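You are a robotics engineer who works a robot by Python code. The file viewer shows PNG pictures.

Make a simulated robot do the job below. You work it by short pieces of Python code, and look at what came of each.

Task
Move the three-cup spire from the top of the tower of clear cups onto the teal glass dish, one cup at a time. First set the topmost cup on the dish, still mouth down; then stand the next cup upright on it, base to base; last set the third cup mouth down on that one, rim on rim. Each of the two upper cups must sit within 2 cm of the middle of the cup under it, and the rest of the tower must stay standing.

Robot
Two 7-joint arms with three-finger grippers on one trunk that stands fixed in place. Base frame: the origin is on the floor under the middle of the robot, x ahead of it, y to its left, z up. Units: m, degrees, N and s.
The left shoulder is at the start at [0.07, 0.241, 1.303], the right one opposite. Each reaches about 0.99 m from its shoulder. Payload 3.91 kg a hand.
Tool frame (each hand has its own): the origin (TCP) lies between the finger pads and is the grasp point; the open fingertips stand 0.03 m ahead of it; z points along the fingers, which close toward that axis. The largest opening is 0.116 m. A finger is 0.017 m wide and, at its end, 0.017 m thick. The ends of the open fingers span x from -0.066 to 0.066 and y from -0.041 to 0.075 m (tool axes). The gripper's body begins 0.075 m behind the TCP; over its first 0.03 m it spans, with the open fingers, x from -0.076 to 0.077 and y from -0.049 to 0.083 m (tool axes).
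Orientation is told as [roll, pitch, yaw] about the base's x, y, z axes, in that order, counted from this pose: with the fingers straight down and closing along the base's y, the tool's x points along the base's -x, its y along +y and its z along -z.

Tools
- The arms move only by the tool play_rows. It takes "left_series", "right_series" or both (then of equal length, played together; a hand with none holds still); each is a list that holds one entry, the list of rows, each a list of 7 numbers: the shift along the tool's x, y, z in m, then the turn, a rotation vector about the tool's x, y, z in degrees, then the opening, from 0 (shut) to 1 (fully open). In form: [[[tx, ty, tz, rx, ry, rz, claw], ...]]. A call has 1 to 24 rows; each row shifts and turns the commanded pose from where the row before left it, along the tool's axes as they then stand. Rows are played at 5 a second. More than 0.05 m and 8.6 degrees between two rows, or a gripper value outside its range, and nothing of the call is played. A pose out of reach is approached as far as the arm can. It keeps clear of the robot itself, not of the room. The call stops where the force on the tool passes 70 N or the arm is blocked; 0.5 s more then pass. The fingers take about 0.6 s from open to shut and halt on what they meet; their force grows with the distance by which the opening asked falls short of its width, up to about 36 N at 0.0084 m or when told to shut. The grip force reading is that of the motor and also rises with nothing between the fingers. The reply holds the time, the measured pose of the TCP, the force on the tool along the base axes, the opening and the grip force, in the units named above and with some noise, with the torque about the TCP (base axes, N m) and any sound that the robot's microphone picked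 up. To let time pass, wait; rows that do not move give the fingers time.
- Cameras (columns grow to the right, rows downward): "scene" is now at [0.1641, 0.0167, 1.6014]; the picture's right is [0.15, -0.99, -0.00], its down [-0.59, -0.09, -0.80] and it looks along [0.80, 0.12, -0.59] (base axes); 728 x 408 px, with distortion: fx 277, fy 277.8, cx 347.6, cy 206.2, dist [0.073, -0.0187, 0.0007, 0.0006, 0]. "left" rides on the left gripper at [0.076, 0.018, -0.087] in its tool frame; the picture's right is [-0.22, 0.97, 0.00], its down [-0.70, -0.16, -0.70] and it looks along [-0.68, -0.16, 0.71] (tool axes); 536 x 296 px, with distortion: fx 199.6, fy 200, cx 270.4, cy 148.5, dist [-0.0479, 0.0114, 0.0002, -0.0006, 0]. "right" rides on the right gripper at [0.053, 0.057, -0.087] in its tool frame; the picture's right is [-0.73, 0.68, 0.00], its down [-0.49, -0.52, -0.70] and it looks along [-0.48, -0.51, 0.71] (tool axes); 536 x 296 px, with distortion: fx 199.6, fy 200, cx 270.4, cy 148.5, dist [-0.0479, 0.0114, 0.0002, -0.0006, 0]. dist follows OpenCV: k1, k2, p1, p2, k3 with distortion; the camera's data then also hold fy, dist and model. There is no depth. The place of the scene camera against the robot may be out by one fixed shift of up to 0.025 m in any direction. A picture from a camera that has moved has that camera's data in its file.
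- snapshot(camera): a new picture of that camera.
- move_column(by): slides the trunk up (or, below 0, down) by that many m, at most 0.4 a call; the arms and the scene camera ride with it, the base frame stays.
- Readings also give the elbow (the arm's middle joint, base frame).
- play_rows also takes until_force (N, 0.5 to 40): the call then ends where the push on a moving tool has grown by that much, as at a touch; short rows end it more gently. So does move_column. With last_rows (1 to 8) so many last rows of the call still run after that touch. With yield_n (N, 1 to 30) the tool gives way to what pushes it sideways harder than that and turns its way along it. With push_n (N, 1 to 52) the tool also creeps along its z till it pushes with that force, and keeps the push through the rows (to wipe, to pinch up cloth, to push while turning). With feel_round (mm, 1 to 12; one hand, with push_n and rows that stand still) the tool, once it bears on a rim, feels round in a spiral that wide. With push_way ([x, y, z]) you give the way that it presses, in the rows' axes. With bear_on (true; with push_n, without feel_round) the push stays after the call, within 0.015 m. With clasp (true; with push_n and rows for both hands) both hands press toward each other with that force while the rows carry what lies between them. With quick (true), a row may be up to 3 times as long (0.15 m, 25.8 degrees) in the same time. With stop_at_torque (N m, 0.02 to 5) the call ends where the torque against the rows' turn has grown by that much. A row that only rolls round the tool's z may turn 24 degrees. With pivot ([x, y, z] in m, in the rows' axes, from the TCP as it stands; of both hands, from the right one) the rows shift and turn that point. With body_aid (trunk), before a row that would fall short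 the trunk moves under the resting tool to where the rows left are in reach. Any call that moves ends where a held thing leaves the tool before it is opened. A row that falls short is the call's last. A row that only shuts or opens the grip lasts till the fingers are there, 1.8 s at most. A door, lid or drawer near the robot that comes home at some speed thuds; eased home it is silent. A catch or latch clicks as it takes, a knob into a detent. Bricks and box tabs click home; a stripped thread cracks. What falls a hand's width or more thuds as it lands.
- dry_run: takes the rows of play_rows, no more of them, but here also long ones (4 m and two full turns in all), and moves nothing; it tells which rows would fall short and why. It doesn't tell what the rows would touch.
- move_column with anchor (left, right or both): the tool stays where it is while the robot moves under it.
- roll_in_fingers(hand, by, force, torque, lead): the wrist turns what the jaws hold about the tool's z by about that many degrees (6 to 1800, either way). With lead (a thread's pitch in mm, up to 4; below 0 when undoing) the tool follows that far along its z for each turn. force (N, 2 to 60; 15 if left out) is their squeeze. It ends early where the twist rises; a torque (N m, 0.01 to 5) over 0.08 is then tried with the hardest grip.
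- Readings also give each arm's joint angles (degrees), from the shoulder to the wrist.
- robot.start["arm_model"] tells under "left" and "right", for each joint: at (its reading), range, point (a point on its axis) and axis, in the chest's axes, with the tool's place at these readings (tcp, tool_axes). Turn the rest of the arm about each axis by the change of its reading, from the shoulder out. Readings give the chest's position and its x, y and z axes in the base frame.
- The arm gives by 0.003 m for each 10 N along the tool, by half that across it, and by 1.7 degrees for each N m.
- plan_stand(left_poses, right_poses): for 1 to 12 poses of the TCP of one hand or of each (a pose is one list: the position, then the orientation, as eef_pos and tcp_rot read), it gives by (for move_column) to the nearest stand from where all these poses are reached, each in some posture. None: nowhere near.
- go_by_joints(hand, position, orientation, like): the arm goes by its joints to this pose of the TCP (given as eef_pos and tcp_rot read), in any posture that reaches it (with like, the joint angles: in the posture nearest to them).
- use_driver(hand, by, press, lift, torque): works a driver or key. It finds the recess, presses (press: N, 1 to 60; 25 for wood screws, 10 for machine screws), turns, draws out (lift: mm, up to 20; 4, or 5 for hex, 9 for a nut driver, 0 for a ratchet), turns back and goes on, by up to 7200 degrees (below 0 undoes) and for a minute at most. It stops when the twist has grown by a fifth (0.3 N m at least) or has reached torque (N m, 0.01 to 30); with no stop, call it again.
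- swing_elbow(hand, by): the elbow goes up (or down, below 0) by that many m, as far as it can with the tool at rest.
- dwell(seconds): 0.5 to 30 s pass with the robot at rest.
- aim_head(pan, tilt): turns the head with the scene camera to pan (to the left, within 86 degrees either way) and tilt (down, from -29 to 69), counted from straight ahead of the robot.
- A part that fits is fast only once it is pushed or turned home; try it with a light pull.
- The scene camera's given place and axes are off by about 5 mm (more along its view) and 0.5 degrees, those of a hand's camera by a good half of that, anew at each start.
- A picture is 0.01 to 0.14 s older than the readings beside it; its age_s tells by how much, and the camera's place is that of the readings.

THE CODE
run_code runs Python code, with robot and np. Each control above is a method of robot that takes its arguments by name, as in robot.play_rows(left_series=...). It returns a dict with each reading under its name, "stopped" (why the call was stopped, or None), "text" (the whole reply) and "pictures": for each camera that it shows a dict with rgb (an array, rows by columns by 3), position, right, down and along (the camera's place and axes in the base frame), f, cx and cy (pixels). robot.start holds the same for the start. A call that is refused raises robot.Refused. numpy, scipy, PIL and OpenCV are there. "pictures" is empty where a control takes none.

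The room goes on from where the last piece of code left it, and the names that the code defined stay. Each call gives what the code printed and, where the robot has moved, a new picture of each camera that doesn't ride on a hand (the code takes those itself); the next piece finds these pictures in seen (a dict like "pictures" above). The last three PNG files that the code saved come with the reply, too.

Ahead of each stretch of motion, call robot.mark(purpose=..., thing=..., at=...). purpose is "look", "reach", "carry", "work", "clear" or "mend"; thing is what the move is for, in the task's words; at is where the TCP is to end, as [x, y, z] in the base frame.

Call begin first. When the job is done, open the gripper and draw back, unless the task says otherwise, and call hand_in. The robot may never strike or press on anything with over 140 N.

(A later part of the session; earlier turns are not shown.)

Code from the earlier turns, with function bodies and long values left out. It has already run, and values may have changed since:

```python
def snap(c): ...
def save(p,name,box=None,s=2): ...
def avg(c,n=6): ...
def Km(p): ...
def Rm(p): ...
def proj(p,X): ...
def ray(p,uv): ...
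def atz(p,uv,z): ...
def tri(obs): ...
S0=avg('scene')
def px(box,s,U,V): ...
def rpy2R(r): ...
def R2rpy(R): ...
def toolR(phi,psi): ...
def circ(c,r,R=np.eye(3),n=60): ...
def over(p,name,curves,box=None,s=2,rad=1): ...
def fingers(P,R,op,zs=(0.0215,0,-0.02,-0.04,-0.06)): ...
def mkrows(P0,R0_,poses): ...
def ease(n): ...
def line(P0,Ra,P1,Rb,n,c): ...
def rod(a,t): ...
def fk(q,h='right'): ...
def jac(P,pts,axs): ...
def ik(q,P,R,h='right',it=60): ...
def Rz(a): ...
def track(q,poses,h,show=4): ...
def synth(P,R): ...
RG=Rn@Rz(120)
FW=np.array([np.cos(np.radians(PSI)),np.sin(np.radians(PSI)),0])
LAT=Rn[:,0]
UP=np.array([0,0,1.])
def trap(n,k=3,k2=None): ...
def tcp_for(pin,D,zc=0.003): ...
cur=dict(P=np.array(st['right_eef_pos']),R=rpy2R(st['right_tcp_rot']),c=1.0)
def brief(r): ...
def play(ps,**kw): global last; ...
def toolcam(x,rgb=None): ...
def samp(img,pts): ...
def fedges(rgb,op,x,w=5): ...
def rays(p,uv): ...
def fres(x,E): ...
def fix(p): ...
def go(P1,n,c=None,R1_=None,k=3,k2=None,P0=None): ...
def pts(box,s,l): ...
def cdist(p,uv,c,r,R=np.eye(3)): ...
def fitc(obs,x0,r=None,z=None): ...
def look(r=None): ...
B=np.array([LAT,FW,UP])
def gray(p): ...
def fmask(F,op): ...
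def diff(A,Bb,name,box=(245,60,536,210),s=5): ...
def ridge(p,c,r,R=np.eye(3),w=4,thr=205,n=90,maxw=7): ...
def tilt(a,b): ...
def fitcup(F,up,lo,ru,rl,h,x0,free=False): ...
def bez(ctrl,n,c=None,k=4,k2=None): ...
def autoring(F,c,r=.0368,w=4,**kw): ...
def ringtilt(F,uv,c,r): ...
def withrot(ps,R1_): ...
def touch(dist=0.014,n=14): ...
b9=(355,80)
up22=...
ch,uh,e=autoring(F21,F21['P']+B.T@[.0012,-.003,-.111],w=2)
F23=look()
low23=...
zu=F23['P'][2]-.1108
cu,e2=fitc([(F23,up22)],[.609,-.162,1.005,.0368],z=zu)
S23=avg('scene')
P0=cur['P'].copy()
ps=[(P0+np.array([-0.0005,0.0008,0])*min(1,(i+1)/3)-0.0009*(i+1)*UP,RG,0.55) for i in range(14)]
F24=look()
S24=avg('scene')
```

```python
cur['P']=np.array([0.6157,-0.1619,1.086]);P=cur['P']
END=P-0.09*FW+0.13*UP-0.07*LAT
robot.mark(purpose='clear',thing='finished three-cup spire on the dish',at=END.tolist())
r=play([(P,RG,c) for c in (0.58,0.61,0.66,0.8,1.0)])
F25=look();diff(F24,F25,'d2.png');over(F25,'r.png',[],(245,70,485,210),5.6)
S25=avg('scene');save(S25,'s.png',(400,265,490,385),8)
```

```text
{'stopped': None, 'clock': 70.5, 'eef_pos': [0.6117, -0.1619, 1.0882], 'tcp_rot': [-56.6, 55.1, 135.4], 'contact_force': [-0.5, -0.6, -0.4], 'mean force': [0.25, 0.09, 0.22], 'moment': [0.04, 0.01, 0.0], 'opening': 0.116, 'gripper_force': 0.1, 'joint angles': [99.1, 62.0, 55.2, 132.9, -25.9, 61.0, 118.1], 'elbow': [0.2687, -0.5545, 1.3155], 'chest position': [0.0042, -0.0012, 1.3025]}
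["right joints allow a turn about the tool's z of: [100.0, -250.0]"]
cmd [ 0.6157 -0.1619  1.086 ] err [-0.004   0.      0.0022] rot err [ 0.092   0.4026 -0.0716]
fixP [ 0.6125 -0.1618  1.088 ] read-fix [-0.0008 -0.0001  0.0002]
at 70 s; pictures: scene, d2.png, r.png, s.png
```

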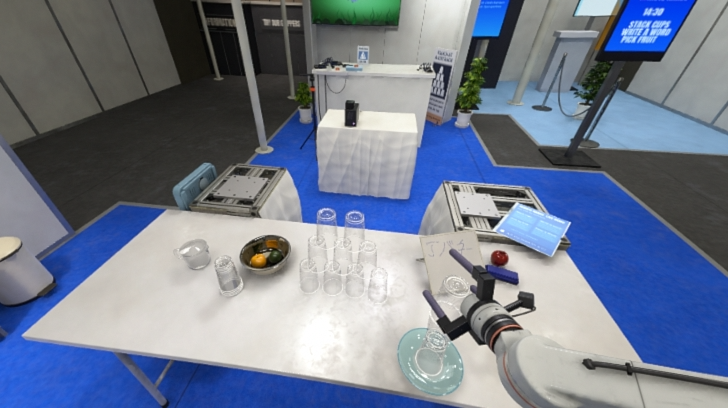

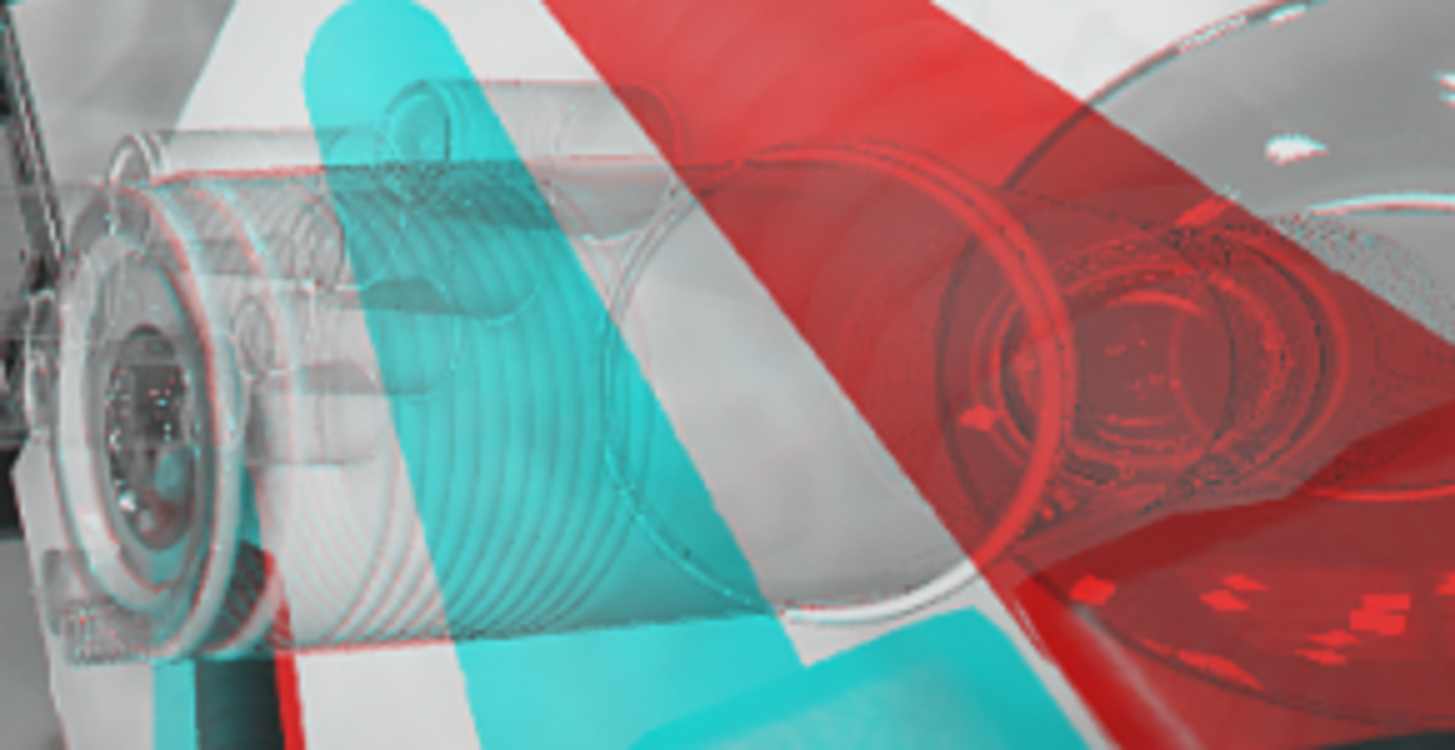

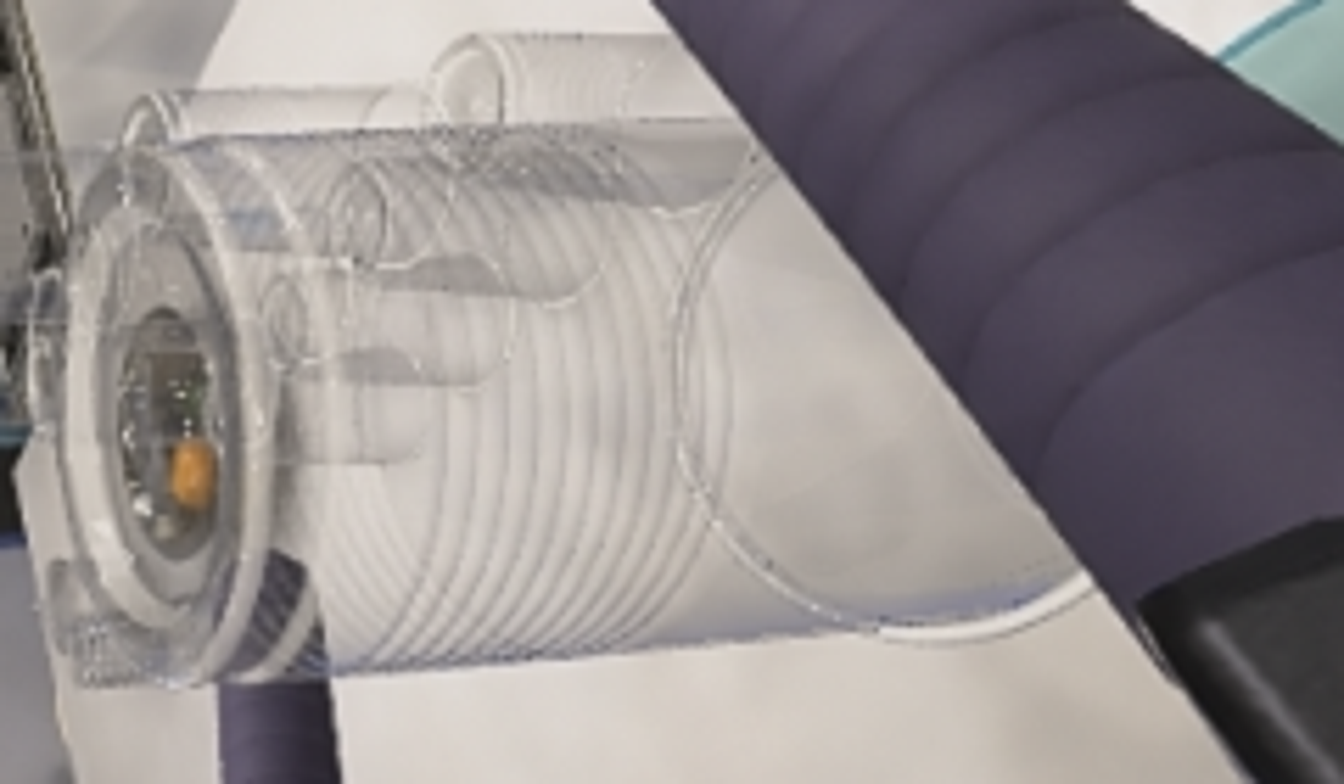

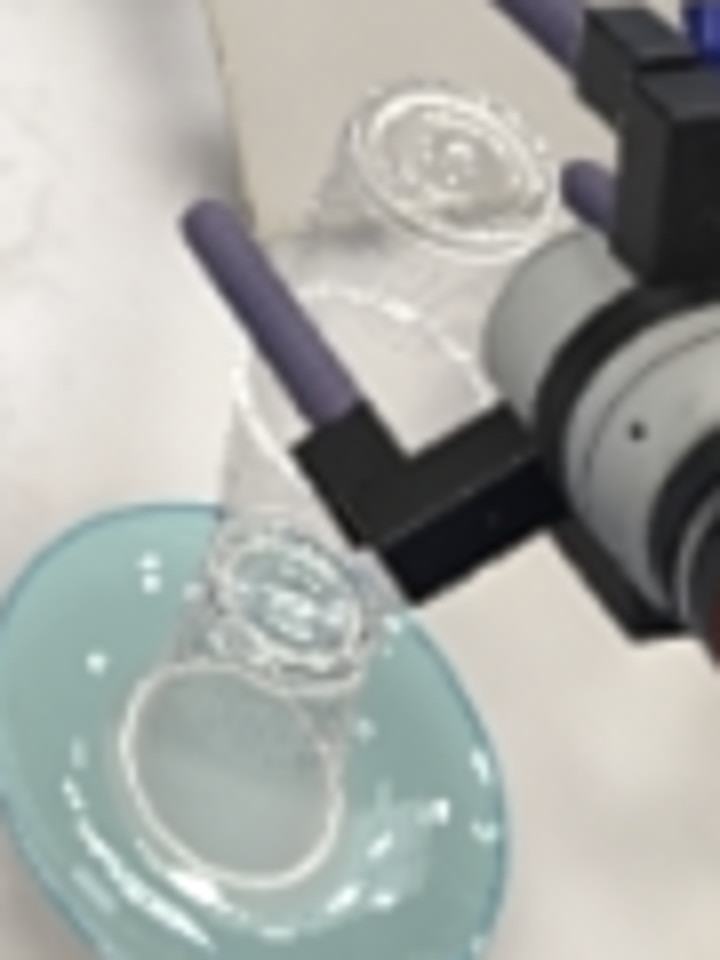

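```python
P=cur['P'];END=P+np.array([-0.02,-0.19,0.17])
robot.mark(purpose='clear',thing='finished three-cup spire on the dish',at=END.tolist())
ps=bez([P+0.09*UP-0.012*FW,P+0.14*UP-0.02*FW,P+0.18*UP-0.02*FW-0.04*LAT,END],14,k=5,k2=4)
print([(B@(p[0]-P)).round(3) for p in ps[:8]])
d=robot.dry_run(right_series=[mkrows(cur['P'],cur['R'],ps)]);print(d['text'])
if 'every row' in d['text']:
    r=play(ps)
    S26=avg('scene');save(S26,'s.png',(390,260,490,400),7);diff(S0,S26,'d.png',(160,190,540,408),4)
```

```text
len 0.311 max step 0.0328
[array([-0.   , -0.   ,  0.003]), array([-0.   , -0.002,  0.013]), array([-0.   , -0.004,  0.029]), array([-0.001, -0.007,  0.052]), array([-0.003, -0.011,  0.081]), array([-0.011, -0.016,  0.112]), array([-0.028, -0.023,  0.139]), array([-0.054, -0.031,  0.157])]
every row is in reach
{'stopped': None, 'clock': 74.3, 'eef_pos': [0.5925, -0.351, 1.2589], 'tcp_rot': [-56.7, 55.2, 135.4], 'contact_force': [0.5, -0.5, 0.0], 'moment': [-0.01, 0.02, 0.03], 'opening': 0.116, 'gripper_force': 0.0, 'joint angles': [128.5, 99.6, 58.9, 133.7, 46.4, 38.5, 55.9], 'elbow': [0.0519, -0.6114, 1.2675], 'chest position': [0.0036, -0.0014, 1.3033]}
["right joints allow a turn about the tool's z of: [130.0, -230.0]"]
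cmd [ 0.5957 -0.3519  1.256 ] err [-0.0032  0.0009  0.0029] rot err [0.0622 0.2913 0.0104]
at 74 s; pictures: scene, s.png, d.png
```

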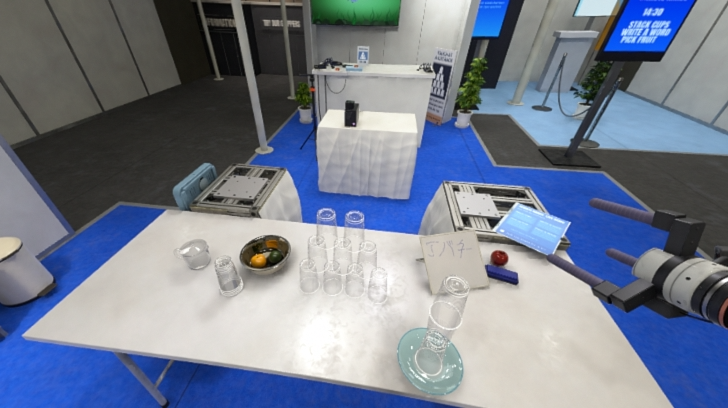

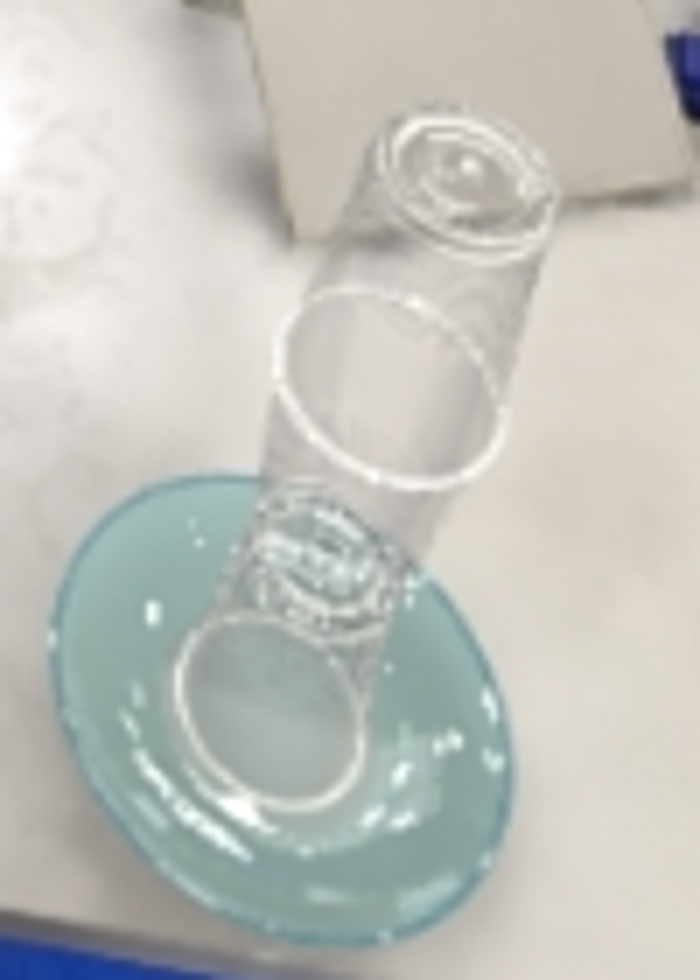

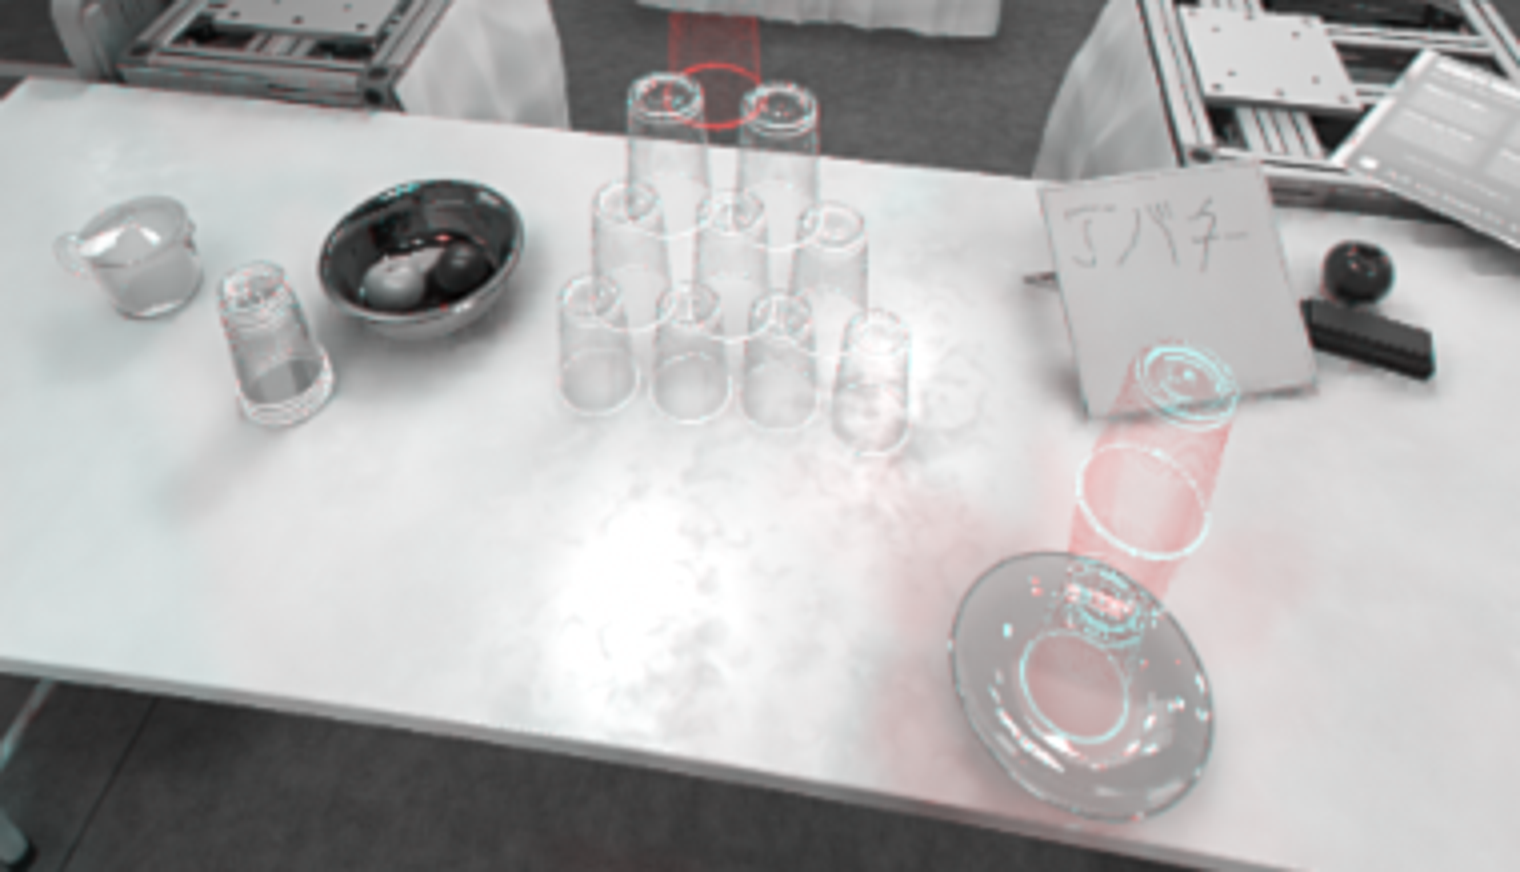

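Request:
hand_in()

```text
Handed in.
```

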